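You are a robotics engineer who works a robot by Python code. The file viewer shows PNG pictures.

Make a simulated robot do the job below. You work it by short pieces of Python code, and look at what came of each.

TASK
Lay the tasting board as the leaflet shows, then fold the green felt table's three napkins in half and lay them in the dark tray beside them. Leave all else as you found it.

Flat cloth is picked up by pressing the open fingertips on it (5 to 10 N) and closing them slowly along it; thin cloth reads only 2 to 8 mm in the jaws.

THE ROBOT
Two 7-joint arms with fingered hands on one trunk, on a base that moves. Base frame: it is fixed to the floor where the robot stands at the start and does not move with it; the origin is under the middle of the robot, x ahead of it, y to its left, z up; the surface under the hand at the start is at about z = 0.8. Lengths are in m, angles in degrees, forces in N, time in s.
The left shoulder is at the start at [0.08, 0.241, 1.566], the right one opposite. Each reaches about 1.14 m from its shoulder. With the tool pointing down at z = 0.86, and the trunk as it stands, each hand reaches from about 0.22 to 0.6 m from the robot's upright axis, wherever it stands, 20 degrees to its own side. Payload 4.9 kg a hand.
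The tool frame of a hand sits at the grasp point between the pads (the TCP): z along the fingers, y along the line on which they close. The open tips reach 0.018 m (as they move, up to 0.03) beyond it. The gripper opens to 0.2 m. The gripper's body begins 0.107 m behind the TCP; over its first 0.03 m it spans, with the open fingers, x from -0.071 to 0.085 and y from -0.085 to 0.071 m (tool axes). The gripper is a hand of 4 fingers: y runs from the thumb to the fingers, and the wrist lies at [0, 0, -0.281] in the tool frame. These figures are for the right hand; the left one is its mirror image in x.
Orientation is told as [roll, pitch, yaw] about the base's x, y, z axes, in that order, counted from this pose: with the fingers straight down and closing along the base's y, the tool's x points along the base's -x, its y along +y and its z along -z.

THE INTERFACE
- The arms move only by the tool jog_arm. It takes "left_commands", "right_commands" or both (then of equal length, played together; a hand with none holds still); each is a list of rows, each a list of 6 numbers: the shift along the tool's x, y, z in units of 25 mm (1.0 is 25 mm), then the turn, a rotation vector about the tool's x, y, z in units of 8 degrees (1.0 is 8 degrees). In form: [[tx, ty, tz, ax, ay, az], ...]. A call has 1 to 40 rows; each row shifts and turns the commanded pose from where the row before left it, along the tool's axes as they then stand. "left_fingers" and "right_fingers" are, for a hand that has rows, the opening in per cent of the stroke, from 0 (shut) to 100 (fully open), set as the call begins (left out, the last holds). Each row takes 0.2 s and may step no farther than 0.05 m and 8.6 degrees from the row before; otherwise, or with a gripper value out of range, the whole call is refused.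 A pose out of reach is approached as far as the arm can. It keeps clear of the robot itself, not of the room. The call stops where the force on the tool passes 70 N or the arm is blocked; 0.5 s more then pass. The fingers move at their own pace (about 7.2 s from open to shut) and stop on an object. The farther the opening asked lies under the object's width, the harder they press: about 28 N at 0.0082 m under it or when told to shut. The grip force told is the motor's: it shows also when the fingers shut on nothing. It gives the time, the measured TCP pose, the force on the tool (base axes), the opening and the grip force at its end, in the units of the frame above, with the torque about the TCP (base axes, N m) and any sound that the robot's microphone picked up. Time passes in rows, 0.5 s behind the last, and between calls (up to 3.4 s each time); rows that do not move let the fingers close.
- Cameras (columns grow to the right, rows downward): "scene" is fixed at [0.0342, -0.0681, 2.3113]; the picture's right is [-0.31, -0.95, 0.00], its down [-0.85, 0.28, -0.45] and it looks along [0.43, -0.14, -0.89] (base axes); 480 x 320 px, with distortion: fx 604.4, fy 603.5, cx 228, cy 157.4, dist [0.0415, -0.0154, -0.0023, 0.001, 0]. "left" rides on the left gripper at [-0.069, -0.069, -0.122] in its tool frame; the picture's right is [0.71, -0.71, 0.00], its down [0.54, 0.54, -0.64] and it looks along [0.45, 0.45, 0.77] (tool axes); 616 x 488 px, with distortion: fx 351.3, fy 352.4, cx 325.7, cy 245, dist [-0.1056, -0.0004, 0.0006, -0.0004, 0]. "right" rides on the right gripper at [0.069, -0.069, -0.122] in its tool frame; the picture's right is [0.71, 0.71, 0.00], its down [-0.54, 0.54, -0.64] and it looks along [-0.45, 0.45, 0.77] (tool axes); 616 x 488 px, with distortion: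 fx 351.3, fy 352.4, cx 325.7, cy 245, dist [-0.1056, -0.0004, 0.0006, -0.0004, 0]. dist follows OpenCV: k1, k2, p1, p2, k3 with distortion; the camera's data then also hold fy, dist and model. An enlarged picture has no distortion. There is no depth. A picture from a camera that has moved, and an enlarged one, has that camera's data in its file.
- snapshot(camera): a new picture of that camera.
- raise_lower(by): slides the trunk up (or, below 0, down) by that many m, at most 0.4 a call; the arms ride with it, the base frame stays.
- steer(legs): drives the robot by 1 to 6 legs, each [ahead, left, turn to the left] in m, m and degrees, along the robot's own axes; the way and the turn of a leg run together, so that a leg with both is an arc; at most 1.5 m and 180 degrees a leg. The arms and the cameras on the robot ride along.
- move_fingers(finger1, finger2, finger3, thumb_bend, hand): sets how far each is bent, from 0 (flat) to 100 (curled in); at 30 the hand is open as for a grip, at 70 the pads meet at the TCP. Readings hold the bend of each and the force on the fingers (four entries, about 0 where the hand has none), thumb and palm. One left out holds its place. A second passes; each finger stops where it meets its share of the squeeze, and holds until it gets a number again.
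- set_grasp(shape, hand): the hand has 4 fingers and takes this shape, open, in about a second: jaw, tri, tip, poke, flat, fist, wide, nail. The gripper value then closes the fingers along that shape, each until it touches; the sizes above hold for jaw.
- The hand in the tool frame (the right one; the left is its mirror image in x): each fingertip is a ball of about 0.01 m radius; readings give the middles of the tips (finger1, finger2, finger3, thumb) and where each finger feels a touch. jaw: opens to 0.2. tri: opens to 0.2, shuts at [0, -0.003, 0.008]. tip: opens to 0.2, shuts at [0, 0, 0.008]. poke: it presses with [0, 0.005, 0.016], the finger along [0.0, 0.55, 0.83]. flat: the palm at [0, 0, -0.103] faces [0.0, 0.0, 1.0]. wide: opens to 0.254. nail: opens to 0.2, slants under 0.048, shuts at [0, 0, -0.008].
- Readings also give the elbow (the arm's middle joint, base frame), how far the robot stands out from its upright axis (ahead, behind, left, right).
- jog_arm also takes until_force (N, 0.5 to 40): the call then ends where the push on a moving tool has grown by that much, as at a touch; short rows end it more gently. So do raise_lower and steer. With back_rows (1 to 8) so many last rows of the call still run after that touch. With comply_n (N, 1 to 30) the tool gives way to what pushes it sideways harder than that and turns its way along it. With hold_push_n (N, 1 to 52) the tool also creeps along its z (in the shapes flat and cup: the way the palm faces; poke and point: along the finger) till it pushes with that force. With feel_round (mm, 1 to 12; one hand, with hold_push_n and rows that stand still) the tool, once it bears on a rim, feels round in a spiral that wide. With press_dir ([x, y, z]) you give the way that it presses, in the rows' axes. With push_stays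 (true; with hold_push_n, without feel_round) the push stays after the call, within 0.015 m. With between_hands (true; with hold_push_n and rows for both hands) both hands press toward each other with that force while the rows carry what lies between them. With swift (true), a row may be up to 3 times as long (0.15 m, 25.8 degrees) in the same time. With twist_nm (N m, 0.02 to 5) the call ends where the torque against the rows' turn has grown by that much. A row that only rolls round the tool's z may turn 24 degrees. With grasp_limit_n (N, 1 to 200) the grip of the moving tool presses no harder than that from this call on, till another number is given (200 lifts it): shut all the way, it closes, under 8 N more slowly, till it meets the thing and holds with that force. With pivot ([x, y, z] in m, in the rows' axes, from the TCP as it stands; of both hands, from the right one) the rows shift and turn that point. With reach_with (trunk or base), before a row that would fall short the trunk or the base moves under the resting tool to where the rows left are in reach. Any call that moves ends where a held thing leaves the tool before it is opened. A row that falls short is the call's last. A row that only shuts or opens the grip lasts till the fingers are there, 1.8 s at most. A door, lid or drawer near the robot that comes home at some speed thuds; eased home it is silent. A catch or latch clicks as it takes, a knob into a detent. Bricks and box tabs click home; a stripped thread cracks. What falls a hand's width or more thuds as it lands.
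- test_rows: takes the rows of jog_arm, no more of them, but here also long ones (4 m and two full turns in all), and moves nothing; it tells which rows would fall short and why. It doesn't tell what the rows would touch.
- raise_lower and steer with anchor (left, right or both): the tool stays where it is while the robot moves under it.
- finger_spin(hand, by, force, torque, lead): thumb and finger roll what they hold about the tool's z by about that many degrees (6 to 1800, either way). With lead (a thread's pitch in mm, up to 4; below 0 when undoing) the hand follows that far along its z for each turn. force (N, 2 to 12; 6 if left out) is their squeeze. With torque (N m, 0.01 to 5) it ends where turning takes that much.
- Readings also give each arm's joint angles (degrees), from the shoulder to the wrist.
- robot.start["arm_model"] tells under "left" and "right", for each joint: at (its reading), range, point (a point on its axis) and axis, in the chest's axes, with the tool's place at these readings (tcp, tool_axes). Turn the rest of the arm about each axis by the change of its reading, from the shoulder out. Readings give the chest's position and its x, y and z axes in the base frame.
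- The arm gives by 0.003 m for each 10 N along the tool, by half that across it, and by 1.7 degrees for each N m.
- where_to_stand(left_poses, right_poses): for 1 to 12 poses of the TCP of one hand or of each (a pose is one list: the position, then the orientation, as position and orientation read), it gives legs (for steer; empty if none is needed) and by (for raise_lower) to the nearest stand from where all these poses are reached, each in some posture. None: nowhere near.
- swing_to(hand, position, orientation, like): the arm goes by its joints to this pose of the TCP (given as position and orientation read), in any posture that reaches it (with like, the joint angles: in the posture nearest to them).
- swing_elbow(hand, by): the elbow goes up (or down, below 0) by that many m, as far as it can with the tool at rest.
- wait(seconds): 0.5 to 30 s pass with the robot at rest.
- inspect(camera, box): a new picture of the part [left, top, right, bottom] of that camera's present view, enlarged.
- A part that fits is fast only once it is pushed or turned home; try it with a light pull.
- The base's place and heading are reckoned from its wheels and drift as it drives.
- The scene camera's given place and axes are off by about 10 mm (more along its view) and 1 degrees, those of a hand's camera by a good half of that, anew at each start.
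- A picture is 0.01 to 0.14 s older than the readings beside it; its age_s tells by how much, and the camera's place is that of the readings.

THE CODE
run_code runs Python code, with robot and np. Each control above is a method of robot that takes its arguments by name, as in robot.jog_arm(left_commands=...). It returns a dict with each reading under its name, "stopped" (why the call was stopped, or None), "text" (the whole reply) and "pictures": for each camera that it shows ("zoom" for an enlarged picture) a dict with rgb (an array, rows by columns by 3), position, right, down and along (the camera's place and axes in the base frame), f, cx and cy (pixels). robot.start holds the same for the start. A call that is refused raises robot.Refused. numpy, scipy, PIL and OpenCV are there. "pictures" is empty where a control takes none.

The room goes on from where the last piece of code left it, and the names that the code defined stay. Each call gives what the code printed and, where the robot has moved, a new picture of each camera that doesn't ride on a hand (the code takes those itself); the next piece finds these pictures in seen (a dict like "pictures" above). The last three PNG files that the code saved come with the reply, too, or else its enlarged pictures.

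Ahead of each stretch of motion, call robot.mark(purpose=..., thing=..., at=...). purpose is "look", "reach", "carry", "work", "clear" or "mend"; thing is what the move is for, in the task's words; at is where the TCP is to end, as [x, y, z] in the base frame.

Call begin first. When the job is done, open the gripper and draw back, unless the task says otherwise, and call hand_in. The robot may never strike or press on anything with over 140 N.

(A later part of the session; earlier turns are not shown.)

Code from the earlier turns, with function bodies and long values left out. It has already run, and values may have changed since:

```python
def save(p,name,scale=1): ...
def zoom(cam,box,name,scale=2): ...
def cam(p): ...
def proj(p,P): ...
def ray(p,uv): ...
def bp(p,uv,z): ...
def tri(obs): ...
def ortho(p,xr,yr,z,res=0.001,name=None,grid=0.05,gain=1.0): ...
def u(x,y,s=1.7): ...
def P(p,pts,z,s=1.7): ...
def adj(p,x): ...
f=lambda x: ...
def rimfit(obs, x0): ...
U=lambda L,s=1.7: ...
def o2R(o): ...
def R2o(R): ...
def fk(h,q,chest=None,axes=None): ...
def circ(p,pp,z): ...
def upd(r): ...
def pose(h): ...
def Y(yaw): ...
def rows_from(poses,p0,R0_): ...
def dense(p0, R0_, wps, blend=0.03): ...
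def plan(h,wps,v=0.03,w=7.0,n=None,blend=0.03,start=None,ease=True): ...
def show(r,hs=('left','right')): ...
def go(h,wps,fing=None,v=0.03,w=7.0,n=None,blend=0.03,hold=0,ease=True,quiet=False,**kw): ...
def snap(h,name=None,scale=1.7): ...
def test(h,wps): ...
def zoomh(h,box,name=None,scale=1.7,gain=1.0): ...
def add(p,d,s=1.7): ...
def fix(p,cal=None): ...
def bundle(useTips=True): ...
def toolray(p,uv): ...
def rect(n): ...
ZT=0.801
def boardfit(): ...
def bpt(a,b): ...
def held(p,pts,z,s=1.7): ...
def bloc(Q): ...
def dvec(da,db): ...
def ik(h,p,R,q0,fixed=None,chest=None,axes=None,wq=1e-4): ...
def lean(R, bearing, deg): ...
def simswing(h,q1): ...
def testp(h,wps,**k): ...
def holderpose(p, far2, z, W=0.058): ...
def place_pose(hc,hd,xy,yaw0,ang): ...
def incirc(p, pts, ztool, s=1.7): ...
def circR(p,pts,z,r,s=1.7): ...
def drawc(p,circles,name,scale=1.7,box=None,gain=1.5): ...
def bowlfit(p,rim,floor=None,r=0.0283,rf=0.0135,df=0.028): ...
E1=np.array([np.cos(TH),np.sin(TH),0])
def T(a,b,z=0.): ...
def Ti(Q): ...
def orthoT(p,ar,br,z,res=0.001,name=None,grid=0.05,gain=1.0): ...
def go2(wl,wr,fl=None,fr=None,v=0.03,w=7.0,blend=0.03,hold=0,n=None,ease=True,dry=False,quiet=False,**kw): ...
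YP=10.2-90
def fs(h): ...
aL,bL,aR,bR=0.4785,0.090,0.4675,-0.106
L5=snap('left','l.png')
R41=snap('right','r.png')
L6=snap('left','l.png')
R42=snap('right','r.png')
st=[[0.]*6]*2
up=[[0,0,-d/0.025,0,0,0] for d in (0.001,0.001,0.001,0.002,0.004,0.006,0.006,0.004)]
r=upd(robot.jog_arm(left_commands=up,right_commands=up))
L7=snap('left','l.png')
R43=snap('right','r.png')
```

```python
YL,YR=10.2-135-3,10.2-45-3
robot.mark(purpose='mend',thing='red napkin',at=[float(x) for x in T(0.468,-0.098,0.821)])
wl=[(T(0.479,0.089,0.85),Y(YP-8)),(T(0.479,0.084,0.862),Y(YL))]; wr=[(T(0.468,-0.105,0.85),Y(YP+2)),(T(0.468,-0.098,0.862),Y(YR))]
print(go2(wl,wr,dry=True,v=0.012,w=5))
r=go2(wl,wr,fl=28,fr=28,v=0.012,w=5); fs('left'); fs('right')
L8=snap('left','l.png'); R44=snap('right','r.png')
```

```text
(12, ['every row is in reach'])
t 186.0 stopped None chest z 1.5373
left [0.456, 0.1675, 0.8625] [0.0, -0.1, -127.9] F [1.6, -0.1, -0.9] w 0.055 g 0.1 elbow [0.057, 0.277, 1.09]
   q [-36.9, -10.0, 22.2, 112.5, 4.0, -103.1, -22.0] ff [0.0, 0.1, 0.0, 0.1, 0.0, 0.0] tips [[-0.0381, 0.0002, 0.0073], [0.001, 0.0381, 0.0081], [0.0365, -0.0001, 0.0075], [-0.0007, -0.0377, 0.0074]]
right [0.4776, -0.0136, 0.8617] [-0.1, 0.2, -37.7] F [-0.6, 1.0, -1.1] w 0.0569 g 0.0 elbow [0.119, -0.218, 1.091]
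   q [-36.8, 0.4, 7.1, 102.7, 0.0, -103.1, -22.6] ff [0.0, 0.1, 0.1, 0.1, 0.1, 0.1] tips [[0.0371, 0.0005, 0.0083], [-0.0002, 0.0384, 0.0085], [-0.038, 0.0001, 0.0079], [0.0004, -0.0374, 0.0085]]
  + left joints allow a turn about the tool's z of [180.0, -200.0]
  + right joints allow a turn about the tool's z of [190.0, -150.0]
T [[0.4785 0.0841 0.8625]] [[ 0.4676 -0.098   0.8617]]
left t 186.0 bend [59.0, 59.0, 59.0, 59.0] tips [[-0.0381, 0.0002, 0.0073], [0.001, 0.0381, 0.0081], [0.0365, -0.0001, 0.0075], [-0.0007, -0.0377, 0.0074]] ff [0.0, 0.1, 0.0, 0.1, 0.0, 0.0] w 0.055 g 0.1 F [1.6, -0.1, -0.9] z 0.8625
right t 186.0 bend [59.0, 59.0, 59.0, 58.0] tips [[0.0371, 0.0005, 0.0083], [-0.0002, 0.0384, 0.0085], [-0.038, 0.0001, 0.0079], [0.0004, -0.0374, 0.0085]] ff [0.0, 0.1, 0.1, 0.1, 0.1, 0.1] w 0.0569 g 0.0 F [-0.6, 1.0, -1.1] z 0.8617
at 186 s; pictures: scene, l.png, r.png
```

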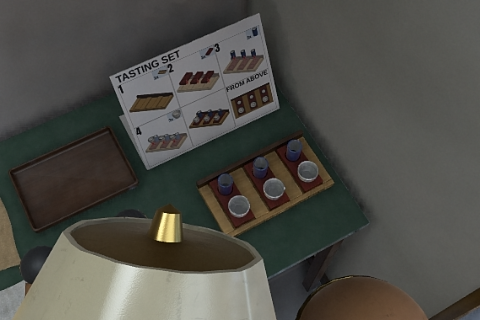

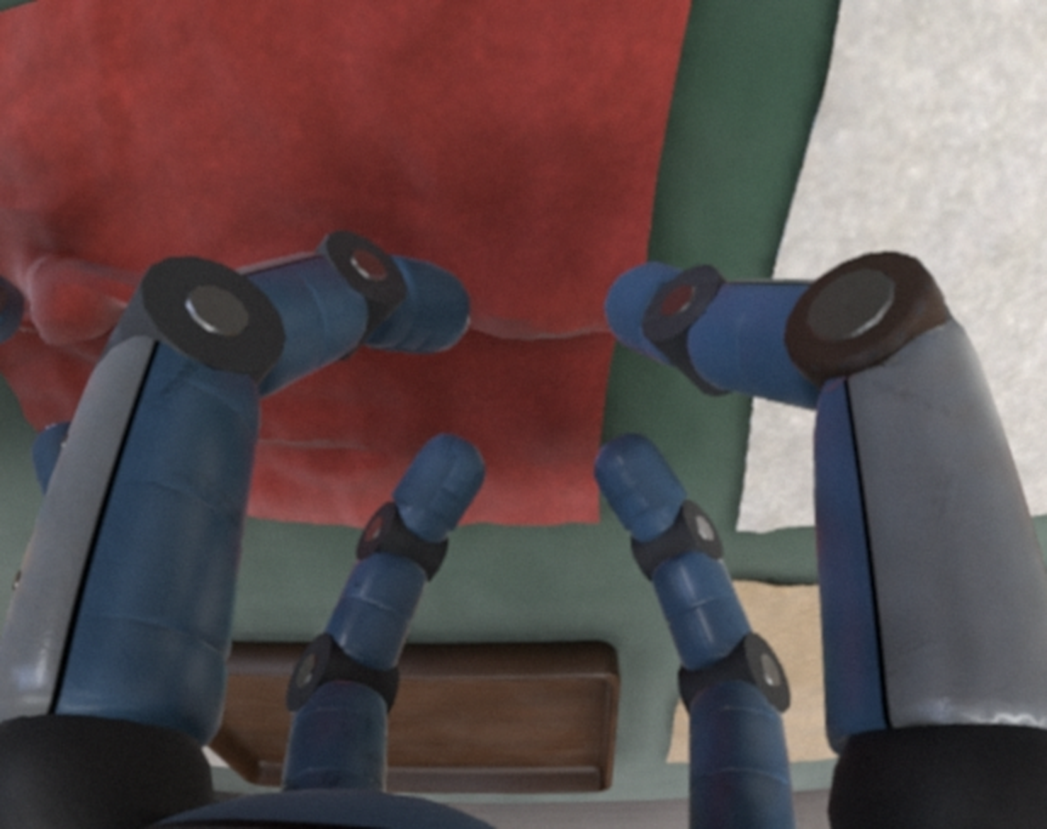

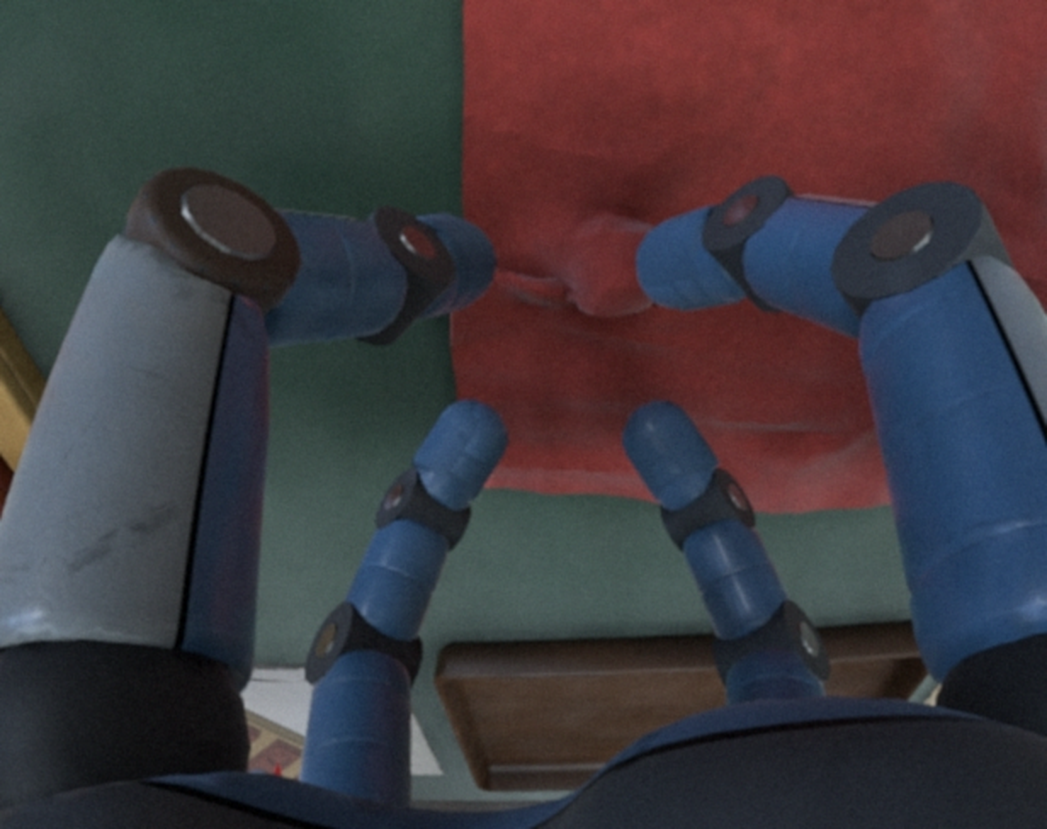

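```python
a_=orthoT(L8,(0.33,0.63),(-0.17,0.17),0.804,0.0004,'ol.png',gain=1.6)
b_=orthoT(R44,(0.33,0.63),(-0.17,0.17),0.804,0.0004,'or.png',gain=2.0)
print(tri([(fix(L8),u(62,345)),(fix(R44),u(610,317))]), Ti(tri([(fix(L8),u(62,345)),(fix(R44),u(610,317))])[0]))
_=zoomh('right',[250,90,420,230],'z1.png',gain=2.2)
```

```text
(array([0.4806, 0.002 , 0.8199]), [np.float64(0.00168962240039079), np.float64(0.0016896224003908726)]) [[ 0.4733 -0.0831  0.8199]]
at 186 s; pictures: ol.png, or.png, z1.png
```

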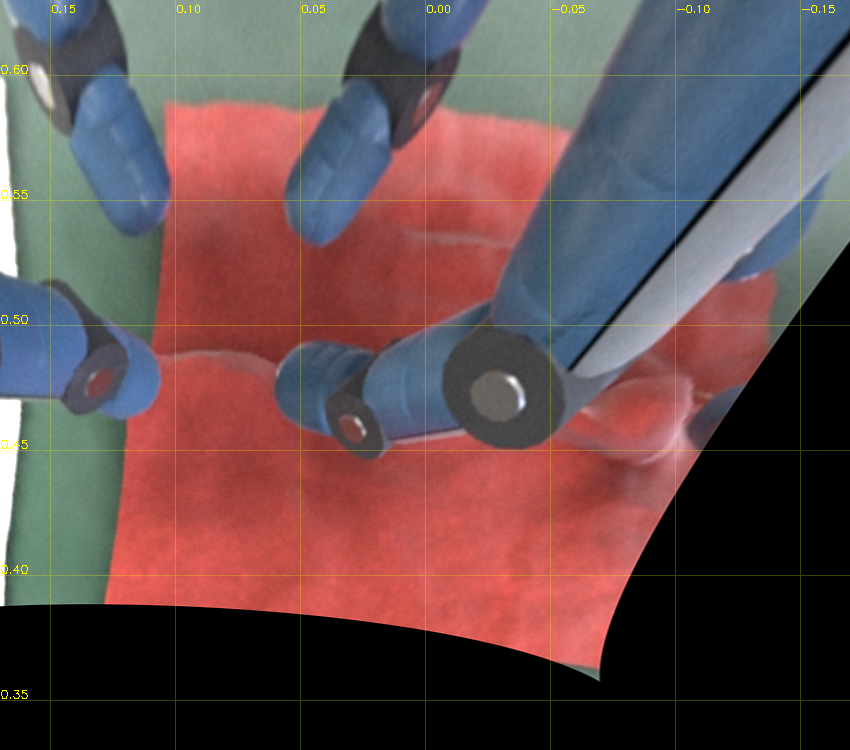

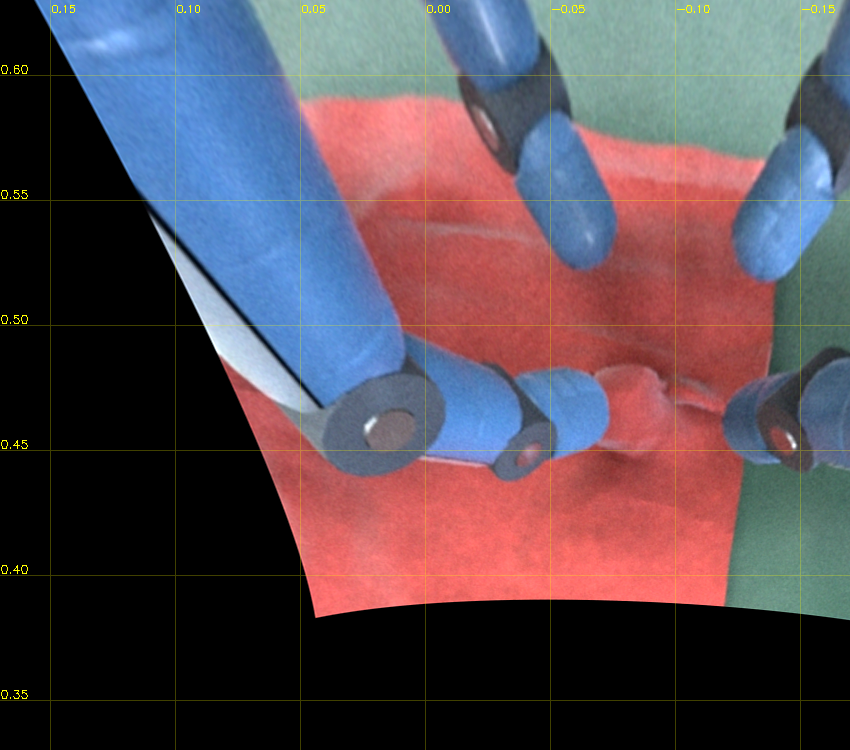

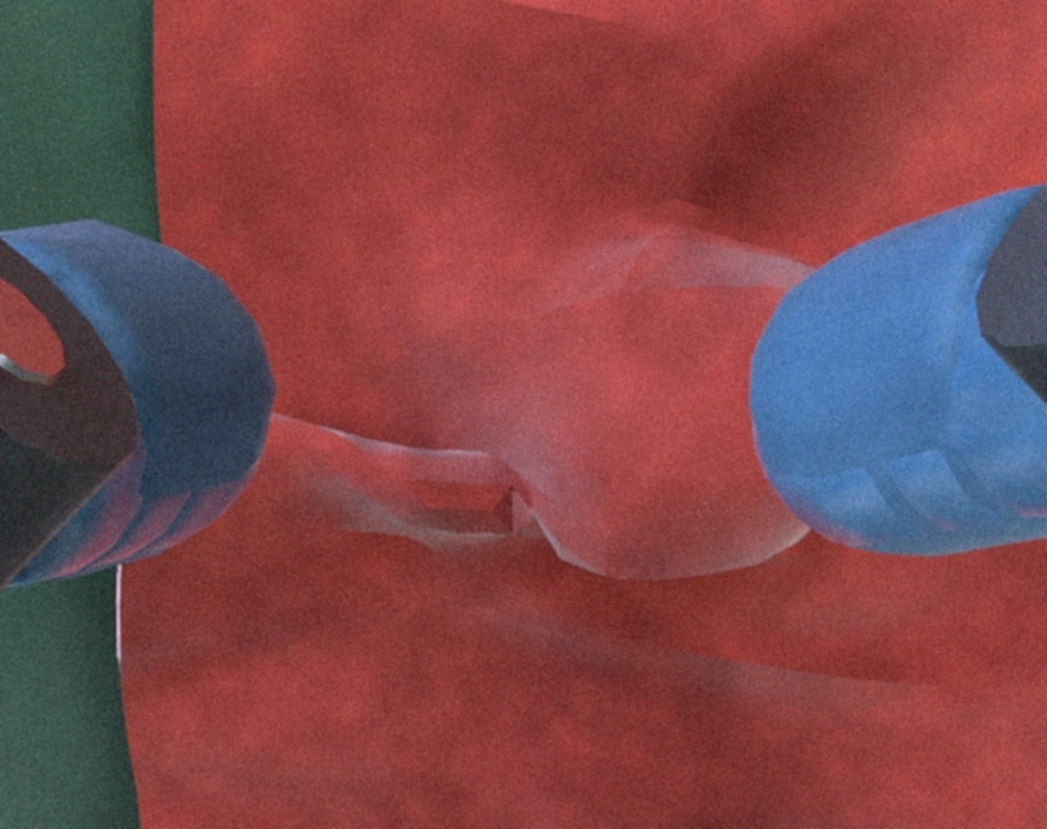

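```python
robot.mark(purpose='work',thing='red napkin',at=[float(x) for x in T(0.463,-0.094,0.821)])
r=go2([(T(0.482,0.078,0.8225),Y(YL))],[(T(0.463,-0.094,0.8225),Y(YR))],fl=33,fr=33,v=0.009,quiet=True)
st=[[0.]*6]
r=upd(robot.jog_arm(left_commands=st*4,right_commands=st*4,hold_push_n=8)); fs('left'); fs('right')
r=upd(robot.jog_arm(left_commands=st*14,right_commands=st*14,left_fingers=0,right_fingers=0,hold_push_n=8)); print(r['stopped']); fs('left'); fs('right')
L9=snap('left','l.png'); R45=snap('right','r.png')
```

```text
left t 189.0 bend [57.0, 57.0, 57.0, 57.0] tips [[-0.043, 0.0003, 0.0086], [0.0004, 0.0435, 0.0081], [0.0431, 0.0005, 0.0077], [-0.0006, -0.0425, 0.0068]] ff [0.0, 0.1, 0.0, 0.0, 0.0, 0.1] w 0.0667 g 0.1 F [-0.5, 0.3, 7.9] z 0.8191
right t 189.0 bend [57.0, 57.0, 57.0, 57.0] tips [[0.0427, -0.0012, 0.0081], [0.0012, 0.0416, 0.0077], [-0.0435, 0.0002, 0.0087], [-0.0004, -0.0432, 0.0078]] ff [0.0, 0.0, 0.1, 0.0, 0.0, 0.0] w 0.0662 g 5.3 F [-2.2, -1.4, 10.1] z 0.8197
None
left t 195.0 bend [69.0, 70.0, 73.0, 66.0] tips [[-0.0189, 0.0008, 0.0037], [-0.0013, 0.0173, 0.0027], [0.0003, 0.0032, 0.0062], [0.0004, -0.0147, 0.0044]] ff [0.1, 0.0, 0.1, 0.0, 0.0, 0.0] w 0.0229 g 27.7 F [-0.7, -0.7, 7.5] z 0.8176
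right t 195.0 bend [72.0, 72.0, 72.0, 65.0] tips [[0.0097, -0.003, 0.0005], [-0.0015, 0.0123, 0.0007], [-0.0099, 0.0002, 0.0002], [0.0004, -0.0143, 0.0015]] ff [0.1, 0.0, 0.0, 0.0, 1.9, 0.0] w 0.0298 g 27.5 F [-1.5, 0.3, 8.5] z 0.8136
at 195 s; pictures: scene, l.png, r.png
```

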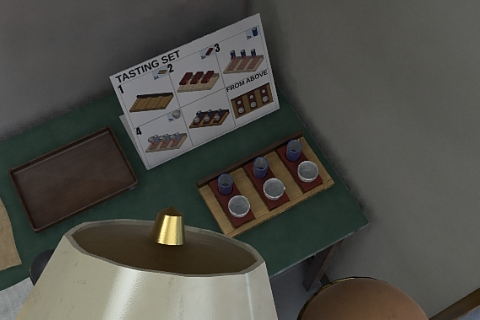

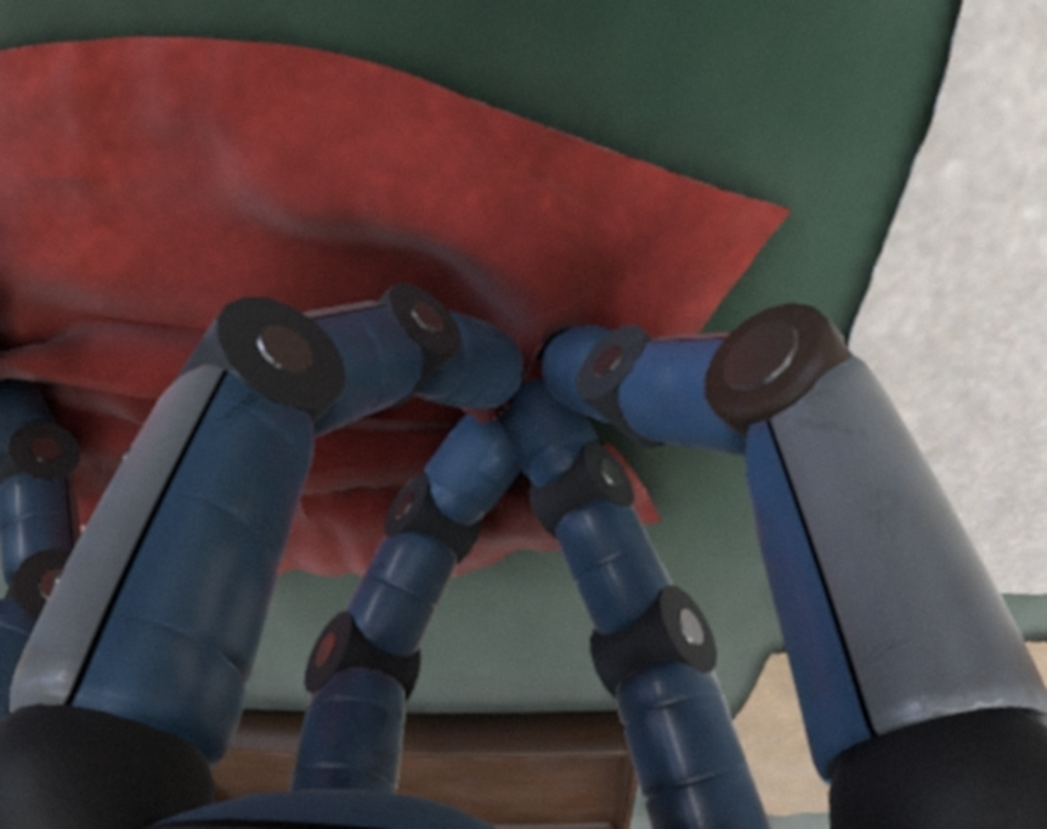

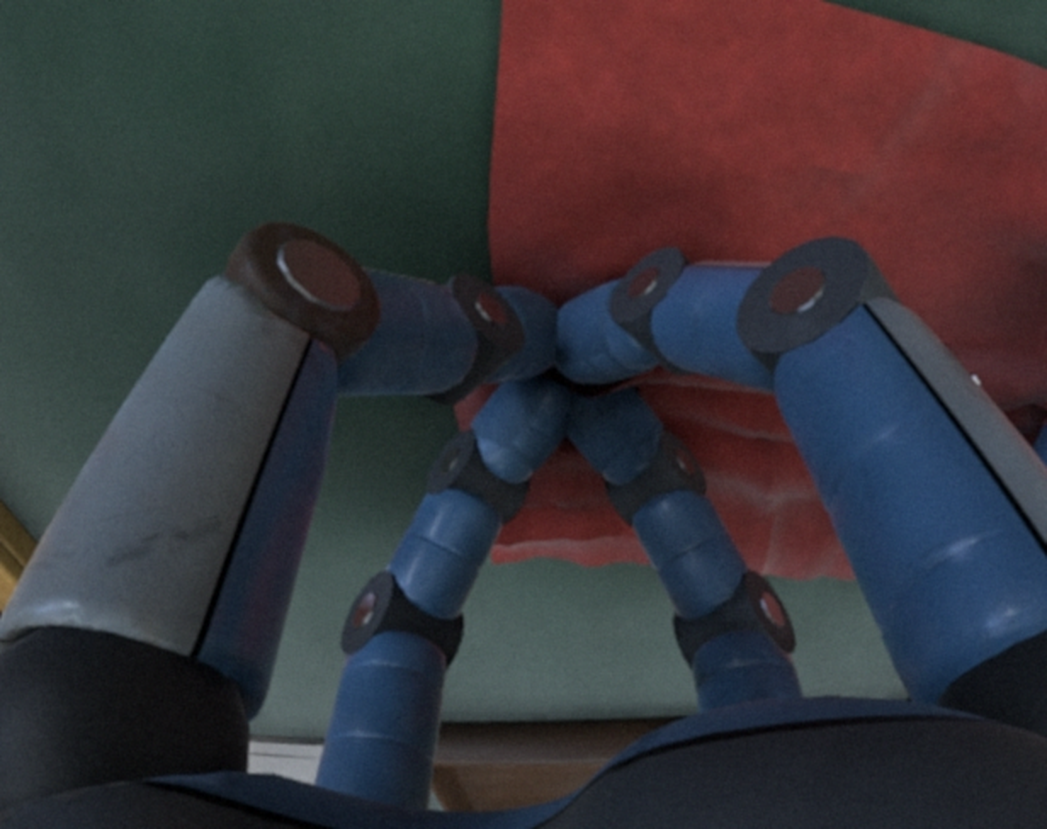

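```python
up=[[0,0,-d/0.025,0,0,0] for d in (0.002,0.003,0.004,0.005,0.006,0.006,0.005,0.003)]
r=upd(robot.jog_arm(left_commands=up,right_commands=up)); print(r['stopped']); fs('left'); fs('right')
L10=snap('left','l.png'); R46=snap('right','r.png')
```

```text
None
left t 197.1 bend [69.0, 70.0, 73.0, 66.0] tips [[-0.0189, 0.0008, 0.0037], [-0.0013, 0.0173, 0.0027], [0.0003, 0.0032, 0.0062], [0.0004, -0.0147, 0.0044]] ff [0.0, 0.0, 0.0, 0.0, 0.1, 0.1] w 0.0227 g 27.6 F [2.0, -2.8, -0.9] z 0.8482
right t 197.1 bend [72.0, 72.0, 72.0, 65.0] tips [[0.0097, -0.003, 0.0005], [-0.0015, 0.0123, 0.0007], [-0.0102, 0.0011, 0.0007], [0.0004, -0.0143, 0.0015]] ff [0.0, 0.1, 0.0, 0.0, 0.0, 0.1] w 0.0291 g 27.3 F [0.4, 2.0, -2.0] z 0.8444
at 197 s; pictures: scene, l.png, r.png
```

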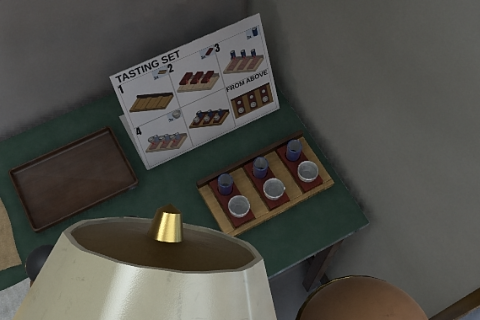

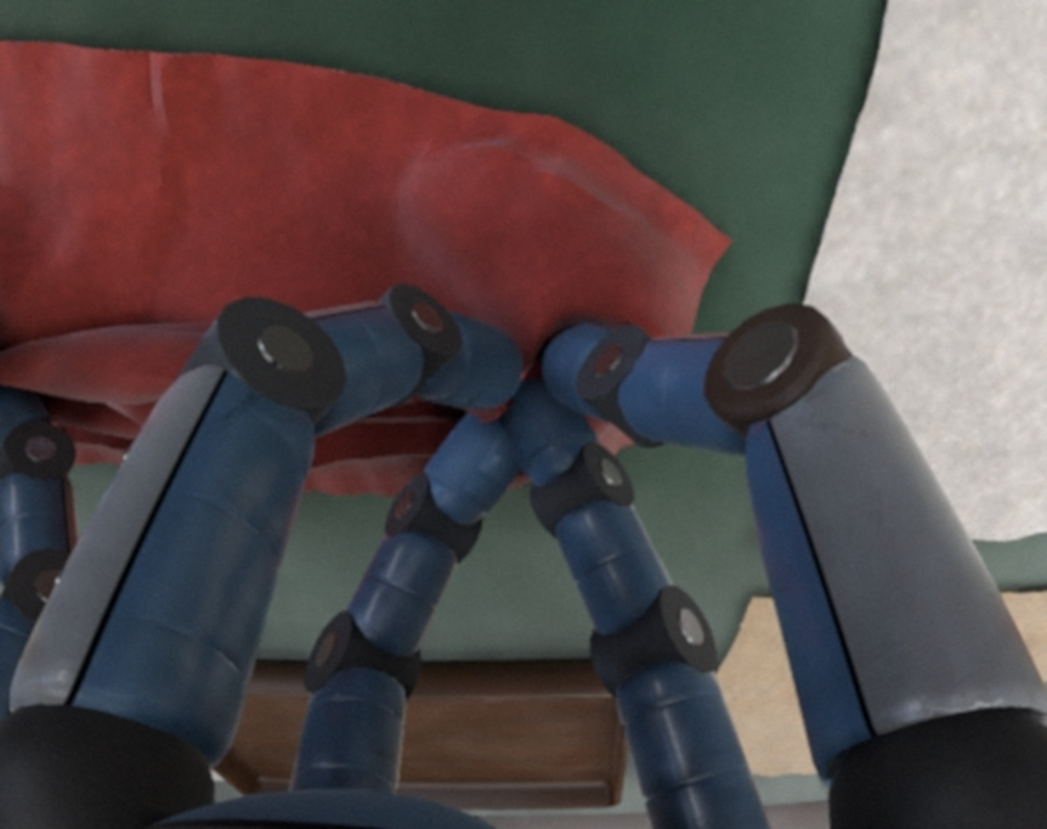

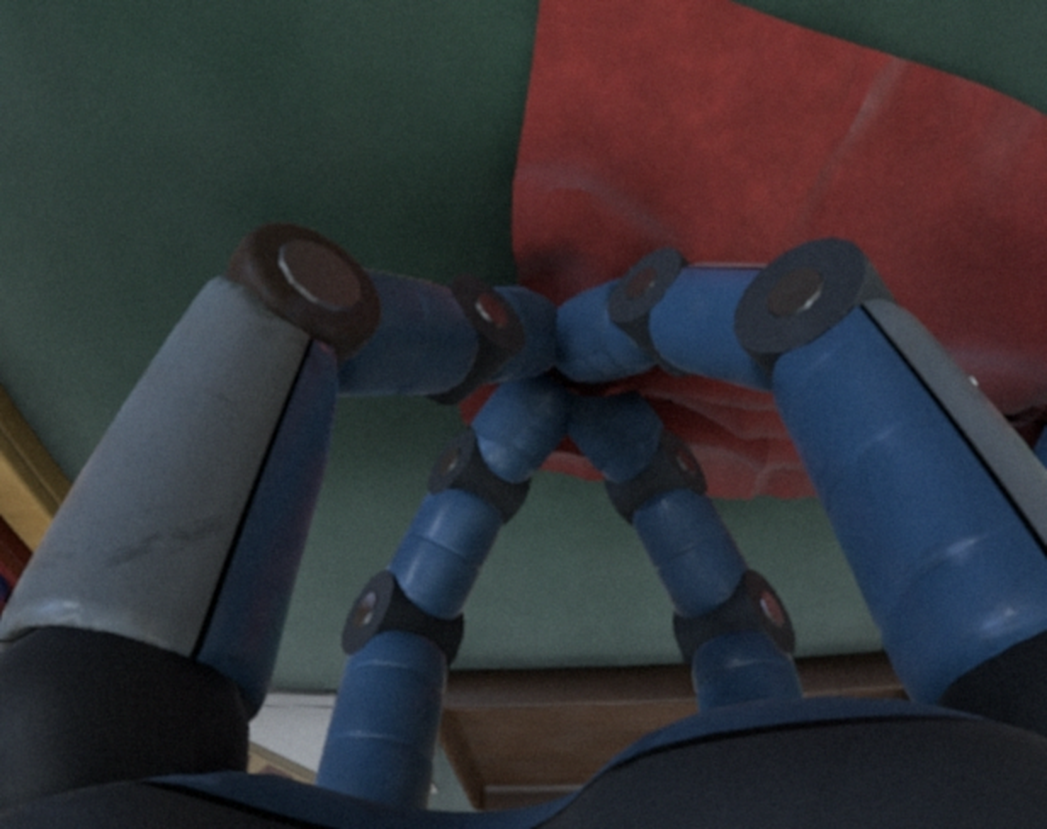

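```python
print('L near',Ti(P(fix(L9),[(790,211),(600,150),(400,68),(200,37),(10,48)],ZT)))
print('L far',Ti(P(fix(L9),[(659,521),(555,548),(455,574),(285,572)],ZT)))
print('R far',Ti(P(fix(R45),[(492,560),(600,566),(850,580)],ZT)))
print('R near/side',Ti(P(fix(R45),[(503,2),(490,200),(825,2),(1040,66)],ZT)))
print(Ti(pose('left')[0]),Ti(pose('right')[0]))
print('after lift: L near',Ti(P(fix(L10),[(732,241),(555,117),(400,83),(200,53),(10,40)],ZT)),'R far',Ti(P(fix(R46),[(545,472),(740,499),(810,497)],ZT)),'R near',Ti(P(fix(R46),[(539,2),(740,2),(1040,112)],ZT)))
```

```text
L near [[ 0.4352  0.1394  0.801 ]
 [ 0.4198  0.094   0.801 ]
 [ 0.4005  0.0529  0.801 ]
 [ 0.3896  0.0117  0.801 ]
 [ 0.3811 -0.0372  0.801 ]]
L far [[ 0.5447  0.1148  0.801 ]
 [ 0.5575  0.0776  0.801 ]
 [ 0.5714  0.0386  0.801 ]
 [ 0.5681 -0.0284  0.801 ]]
R far [[ 0.5543 -0.1246  0.801 ]
 [ 0.5602 -0.0847  0.801 ]
 [ 0.578   0.0156  0.801 ]]
R near/side [[ 0.3822 -0.1019  0.801 ]
 [ 0.4217 -0.1089  0.801 ]
 [ 0.3836 -0.0389  0.801 ]
 [ 0.3928  0.0136  0.801 ]]
[[0.4829 0.0778 0.8482]] [[ 0.4636 -0.0937  0.8444]]
after lift: L near [[ 0.456   0.137   0.801 ]
 [ 0.4192  0.0858  0.801 ]
 [ 0.4083  0.0465  0.801 ]
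 [ 0.3953 -0.0044  0.801 ]
 [ 0.379  -0.0622  0.801 ]] R far [[ 0.5404 -0.1039  0.801 ]
 [ 0.5609 -0.0246  0.801 ]
 [ 0.5618  0.0052  0.801 ]] R near [[ 0.385  -0.0954  0.801 ]
 [ 0.3864 -0.0475  0.801 ]
 [ 0.4098  0.0421  0.801 ]]
at 197 s; pictures: none, as the robot has not moved
```

```python
def HL(tilt,dy=0): return lean(Y(10.2-135+dy),10.2,tilt)
def HR(tilt,dy=0): return lean(Y(10.2-45+dy),10.2,tilt)
sp=0.171
robot.mark(purpose='carry',thing='red napkin',at=[float(x) for x in T(0.77,-0.115,0.83)])
wl=[(T(0.485,0.075,0.90),HL(6,-1)),(T(0.53,-0.02+sp/2,0.965),HL(14,1)),(T(0.62,-0.025+sp/2,0.97),HL(20,2))]
wr=[(T(0.472,-0.0955,0.898),HR(6,-1)),(T(0.525,-0.02-sp/2,0.963),HR(14,1)),(T(0.62,-0.025-sp/2,0.968),HR(20,2))]
print(go2(wl,wr,v=0.018,dry=True))
r=go2(wl,wr,v=0.018)
L11=snap('left','l.png'); R47=snap('right','r.png')
```

```text
(15, ['every row is in reach'])
t 200.5 stopped None chest z 1.5372
left [0.5995, 0.169, 0.9703] [14.7, 13.3, -121.1] F [0.3, -0.5, -0.6] w 0.0227 g 28.1 elbow [0.122, 0.231, 1.09]
   q [-33.8, 0.3, 21.9, 116.1, -7.6, -97.7, -23.2] ff [0.0, 0.0, 0.0, 0.1, 0.1, 0.0] tips [[-0.0189, 0.0008, 0.0037], [-0.0013, 0.0173, 0.0027], [-0.0003, 0.0017, 0.0063], [0.0, -0.0159, 0.0049]]
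right [0.6293, 0.0001, 0.9688] [14.1, -14.4, -35.0] F [-0.1, 2.0, -2.1] w 0.0274 g 28.7 elbow [0.175, -0.186, 1.102]
   q [-32.5, 8.9, 6.9, 105.5, -6.3, -94.7, -32.9] ff [0.0, 0.1, 0.0, 0.1, 0.1, 0.1] tips [[0.0101, -0.0038, 0.0016], [-0.0014, 0.0115, 0.0023], [-0.0102, 0.0011, 0.0007], [0.0, -0.0153, 0.003]]
  + left joints allow a turn about the tool's z of [140.0, -190.0]
  + right joints allow a turn about the tool's z of [210.0, -140.0]
T [[0.62   0.0602 0.9703]] [[ 0.6194 -0.1113  0.9688]]
at 201 s; pictures: scene, l.png, r.png
```

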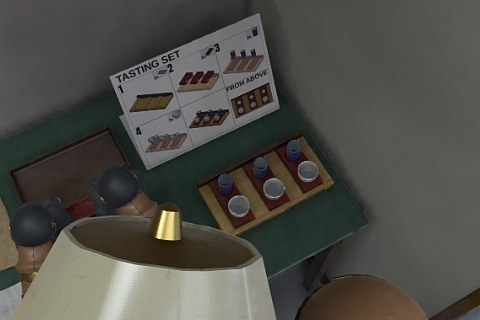

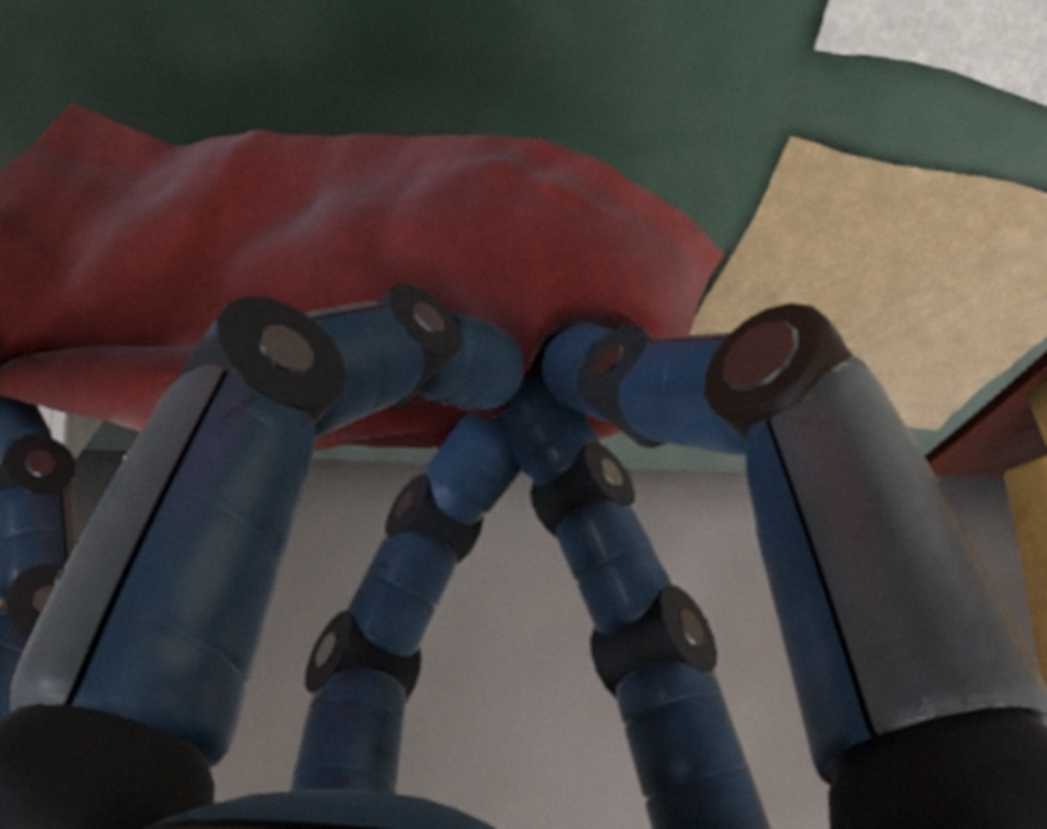

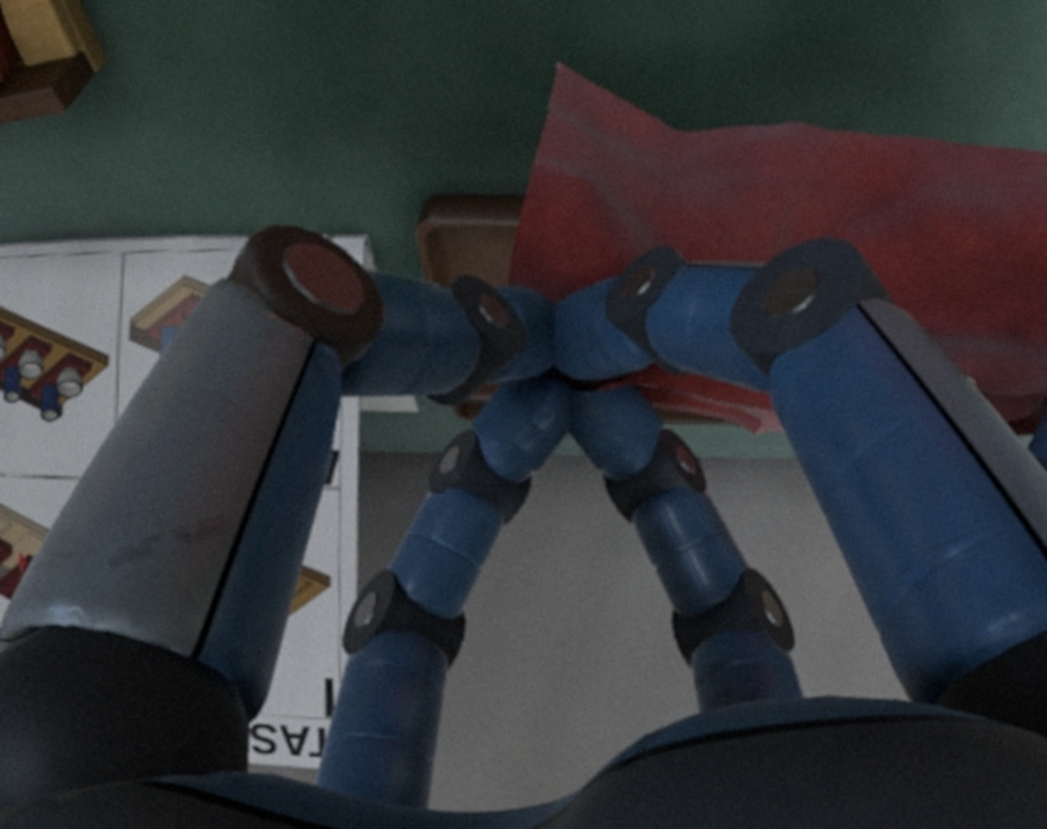

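```python
def tt(*obs):
    X,e=tri([(fix(p),u(x,y,s)) for p,(x,y),s in obs]); return Ti(X)[0],round(max(e),4)
print('near right corner',tt((L11,(73,103),1.7),(R47,(558,63),1.7)))
print('kink',tt((L11,(172,145),1.7),(R47,(680,131),1.7)))
print('bump',tt((L11,(255,130),1.7),(R47,(797,123),1.7)))
S5=zoomh('scene',[20,160,150,250],'z1.png',2.5,gain=1.8)
_=zoomh('right',[330,160,560,300],'z2.png',gain=2.2)
_=zoomh('left',[0,170,300,320],'z3.png',gain=2.0)
```

```text
near right corner (array([ 0.5985, -0.1137,  0.8552]), np.float64(0.0017))
kink (array([ 0.6116, -0.0721,  0.8694]), np.float64(0.0029))
bump (array([ 0.6025, -0.0358,  0.8752]), np.float64(0.0026))
at 201 s; pictures: z1.png, z2.png, z3.png
```

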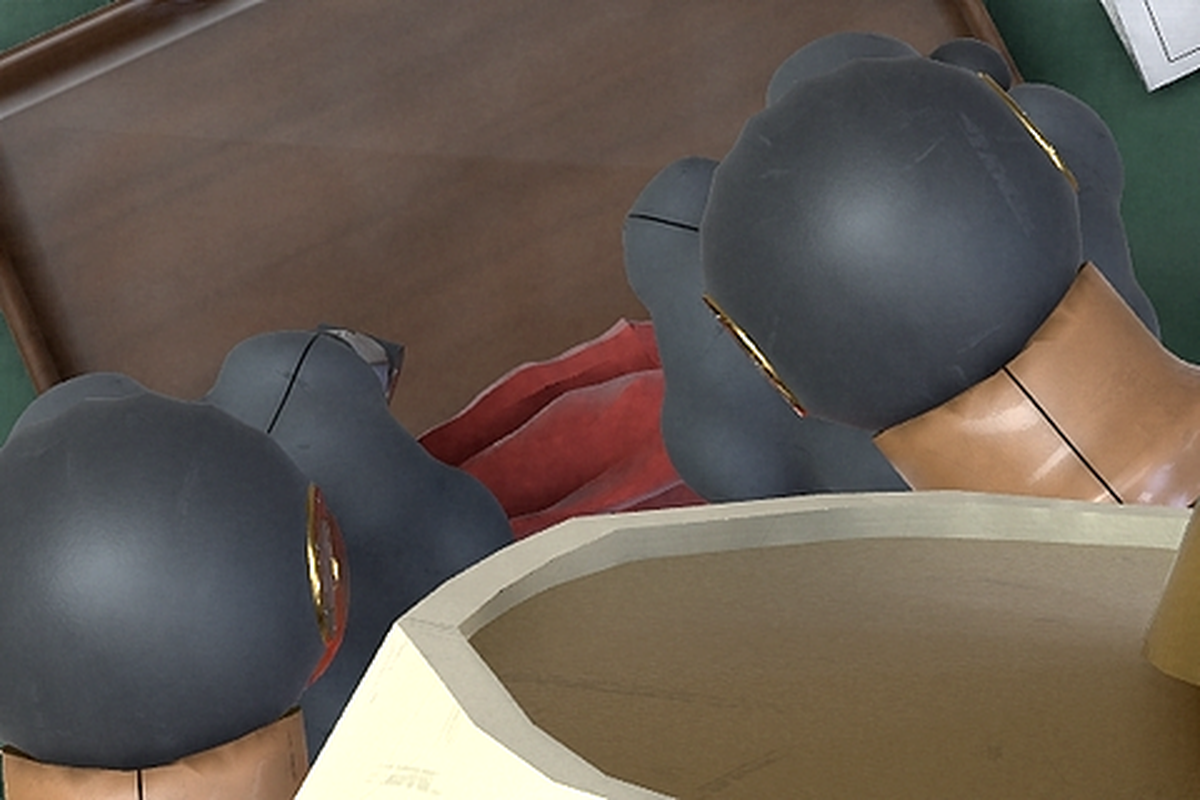

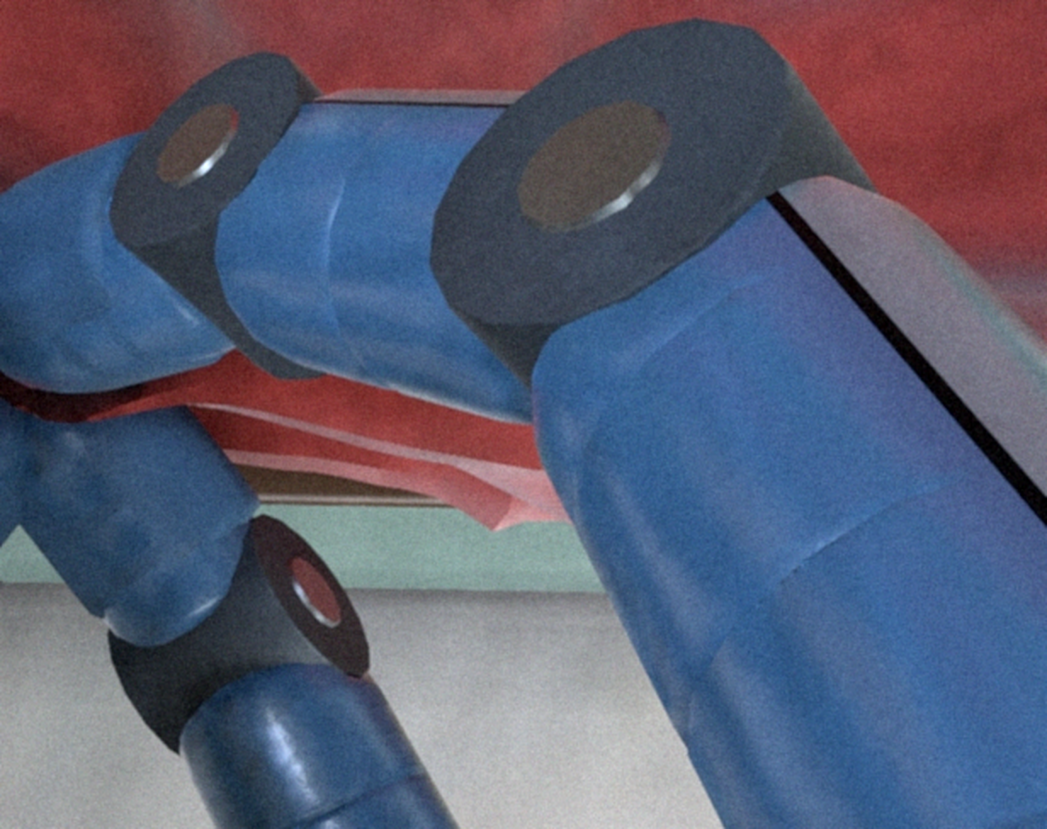

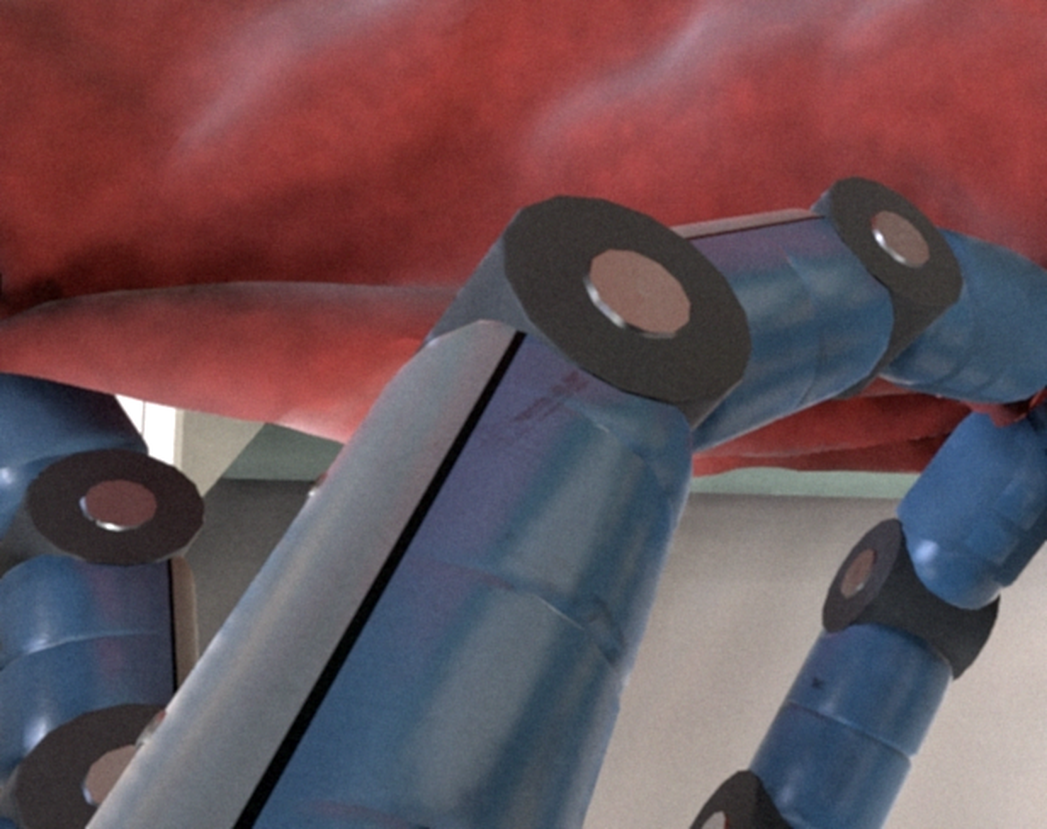

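```python
print('far peak',tt((S5,(625,319),2.5),(R47,(757,434),1.7)))
for z in (0.88,0.92,0.95): print(z,Ti(P(fix(S5),[(420,440),(500,378),(625,319),(460,467),(560,397),(660,371),(512,536),(640,450)],z,2.5))[:,:2].ravel())
for a in (0.60,0.62,0.64):
    o,v=ray(fix(L11),U([(725,255),(600,162),(500,136),(350,134)])); print(a,Ti(o+v*((a-o@E1)/(v@E1))[:,None])[:,1:].ravel())
def pair(a,z,tilt,bc=-0.03,sp=0.171,dy=2): return (T(a,bc+sp/2,z),HL(tilt,dy)),(T(a,bc-sp/2,z-0.001),HR(tilt,dy))
def path(pts,**k):
    L_=[pair(*p_,**k) for p_ in pts]; return [x[0] for x in L_],[x[1] for x in L_]
for amax,tl in ((0.90,25),(0.92,28),(0.93,30)):
    wl,wr=path([(0.80,0.965,tl),(amax,0.95,tl),(amax,0.925,tl),(0.83,0.885,tl-3),(0.775,0.84,15)])
    print(amax,tl,go2(wl,wr,v=0.025,dry=True))
```

```text
far peak (array([ 0.6605, -0.0475,  0.961 ]), np.float64(0.0002))
0.88 [ 0.6926  0.0206  0.6994 -0.0067  0.6993 -0.0453  0.6795  0.0136  0.6858 -0.0196  0.6795 -0.048   0.6531  0.0084  0.6599 -0.0336]
0.92 [ 0.6737  0.0176  0.6803 -0.0089  0.6802 -0.0465  0.6609  0.0108  0.6671 -0.0215  0.661  -0.0491  0.6353  0.0057  0.6419 -0.035 ]
0.95 [ 0.6595  0.0153  0.666  -0.0106  0.6659 -0.0474  0.6471  0.0087  0.6531 -0.0229  0.6471 -0.0499  0.6219  0.0037  0.6284 -0.0362]
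0.6 [ 0.1112  0.9272  0.0776  0.8884  0.0458  0.8767 -0.0028  0.877 ]
0.62 [ 0.1201  0.9059  0.0807  0.8604  0.0434  0.8467 -0.0136  0.847 ]
0.64 [ 0.1291  0.8847  0.0839  0.8324  0.041   0.8166 -0.0244  0.817 ]
0.9 25 (20, ['every row is in reach'])
0.92 28 (22, ['every row is in reach'])
0.93 30 (23, ['every row is in reach'])
at 201 s; pictures: scene
```

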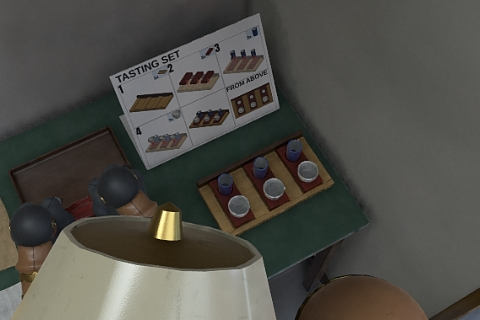

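```python
wl,wr=path([(0.80,0.965,25),(0.925,0.96,30),(0.93,0.908,30)],bc=-0.028)
r=go2(wl,wr,v=0.022,blend=0.04)
L12=snap('left','l.png'); R48=snap('right','r.png')
S6=zoomh('scene',[0,100,160,220],'z1.png',2.5,gain=1.8)
```

```text
t 206.0 stopped None chest z 1.5371
left [0.9054, 0.2219, 0.9094] [23.1, 20.1, -118.5] F [0.8, 0.2, -0.7] w 0.0226 g 27.9 elbow [0.347, 0.175, 1.182]
   q [-17.6, 32.8, 25.0, 61.8, -16.7, -61.7, -36.1] ff [0.0, 0.1, 0.0, 0.0, 0.0, 0.0] tips [[-0.0189, 0.0008, 0.0037], [-0.0013, 0.0173, 0.0027], [-0.0003, 0.0017, 0.0063], [0.0, -0.0159, 0.0049]]
right [0.936, 0.0538, 0.908] [21.7, -21.4, -36.7] F [-0.6, 2.1, -3.3] w 0.0264 g 28.2 elbow [0.416, -0.106, 1.271]
   q [-22.8, 48.5, 7.5, 31.2, -11.1, -49.4, -36.2] ff [0.1, 0.0, 0.0, 0.1, 0.0, 0.0] tips [[0.0101, -0.0038, 0.0016], [-0.0009, 0.011, 0.003], [-0.0102, 0.0011, 0.0007], [0.0, -0.0153, 0.003]]
  + left joints allow a turn about the tool's z of [150.0, -260.0]
  + right joints allow a turn about the tool's z of [220.0, -150.0]
T [[0.9304 0.0581 0.9094]] [[ 0.9307 -0.1128  0.908 ]]
at 207 s; pictures: scene, l.png, r.png, z1.png
```

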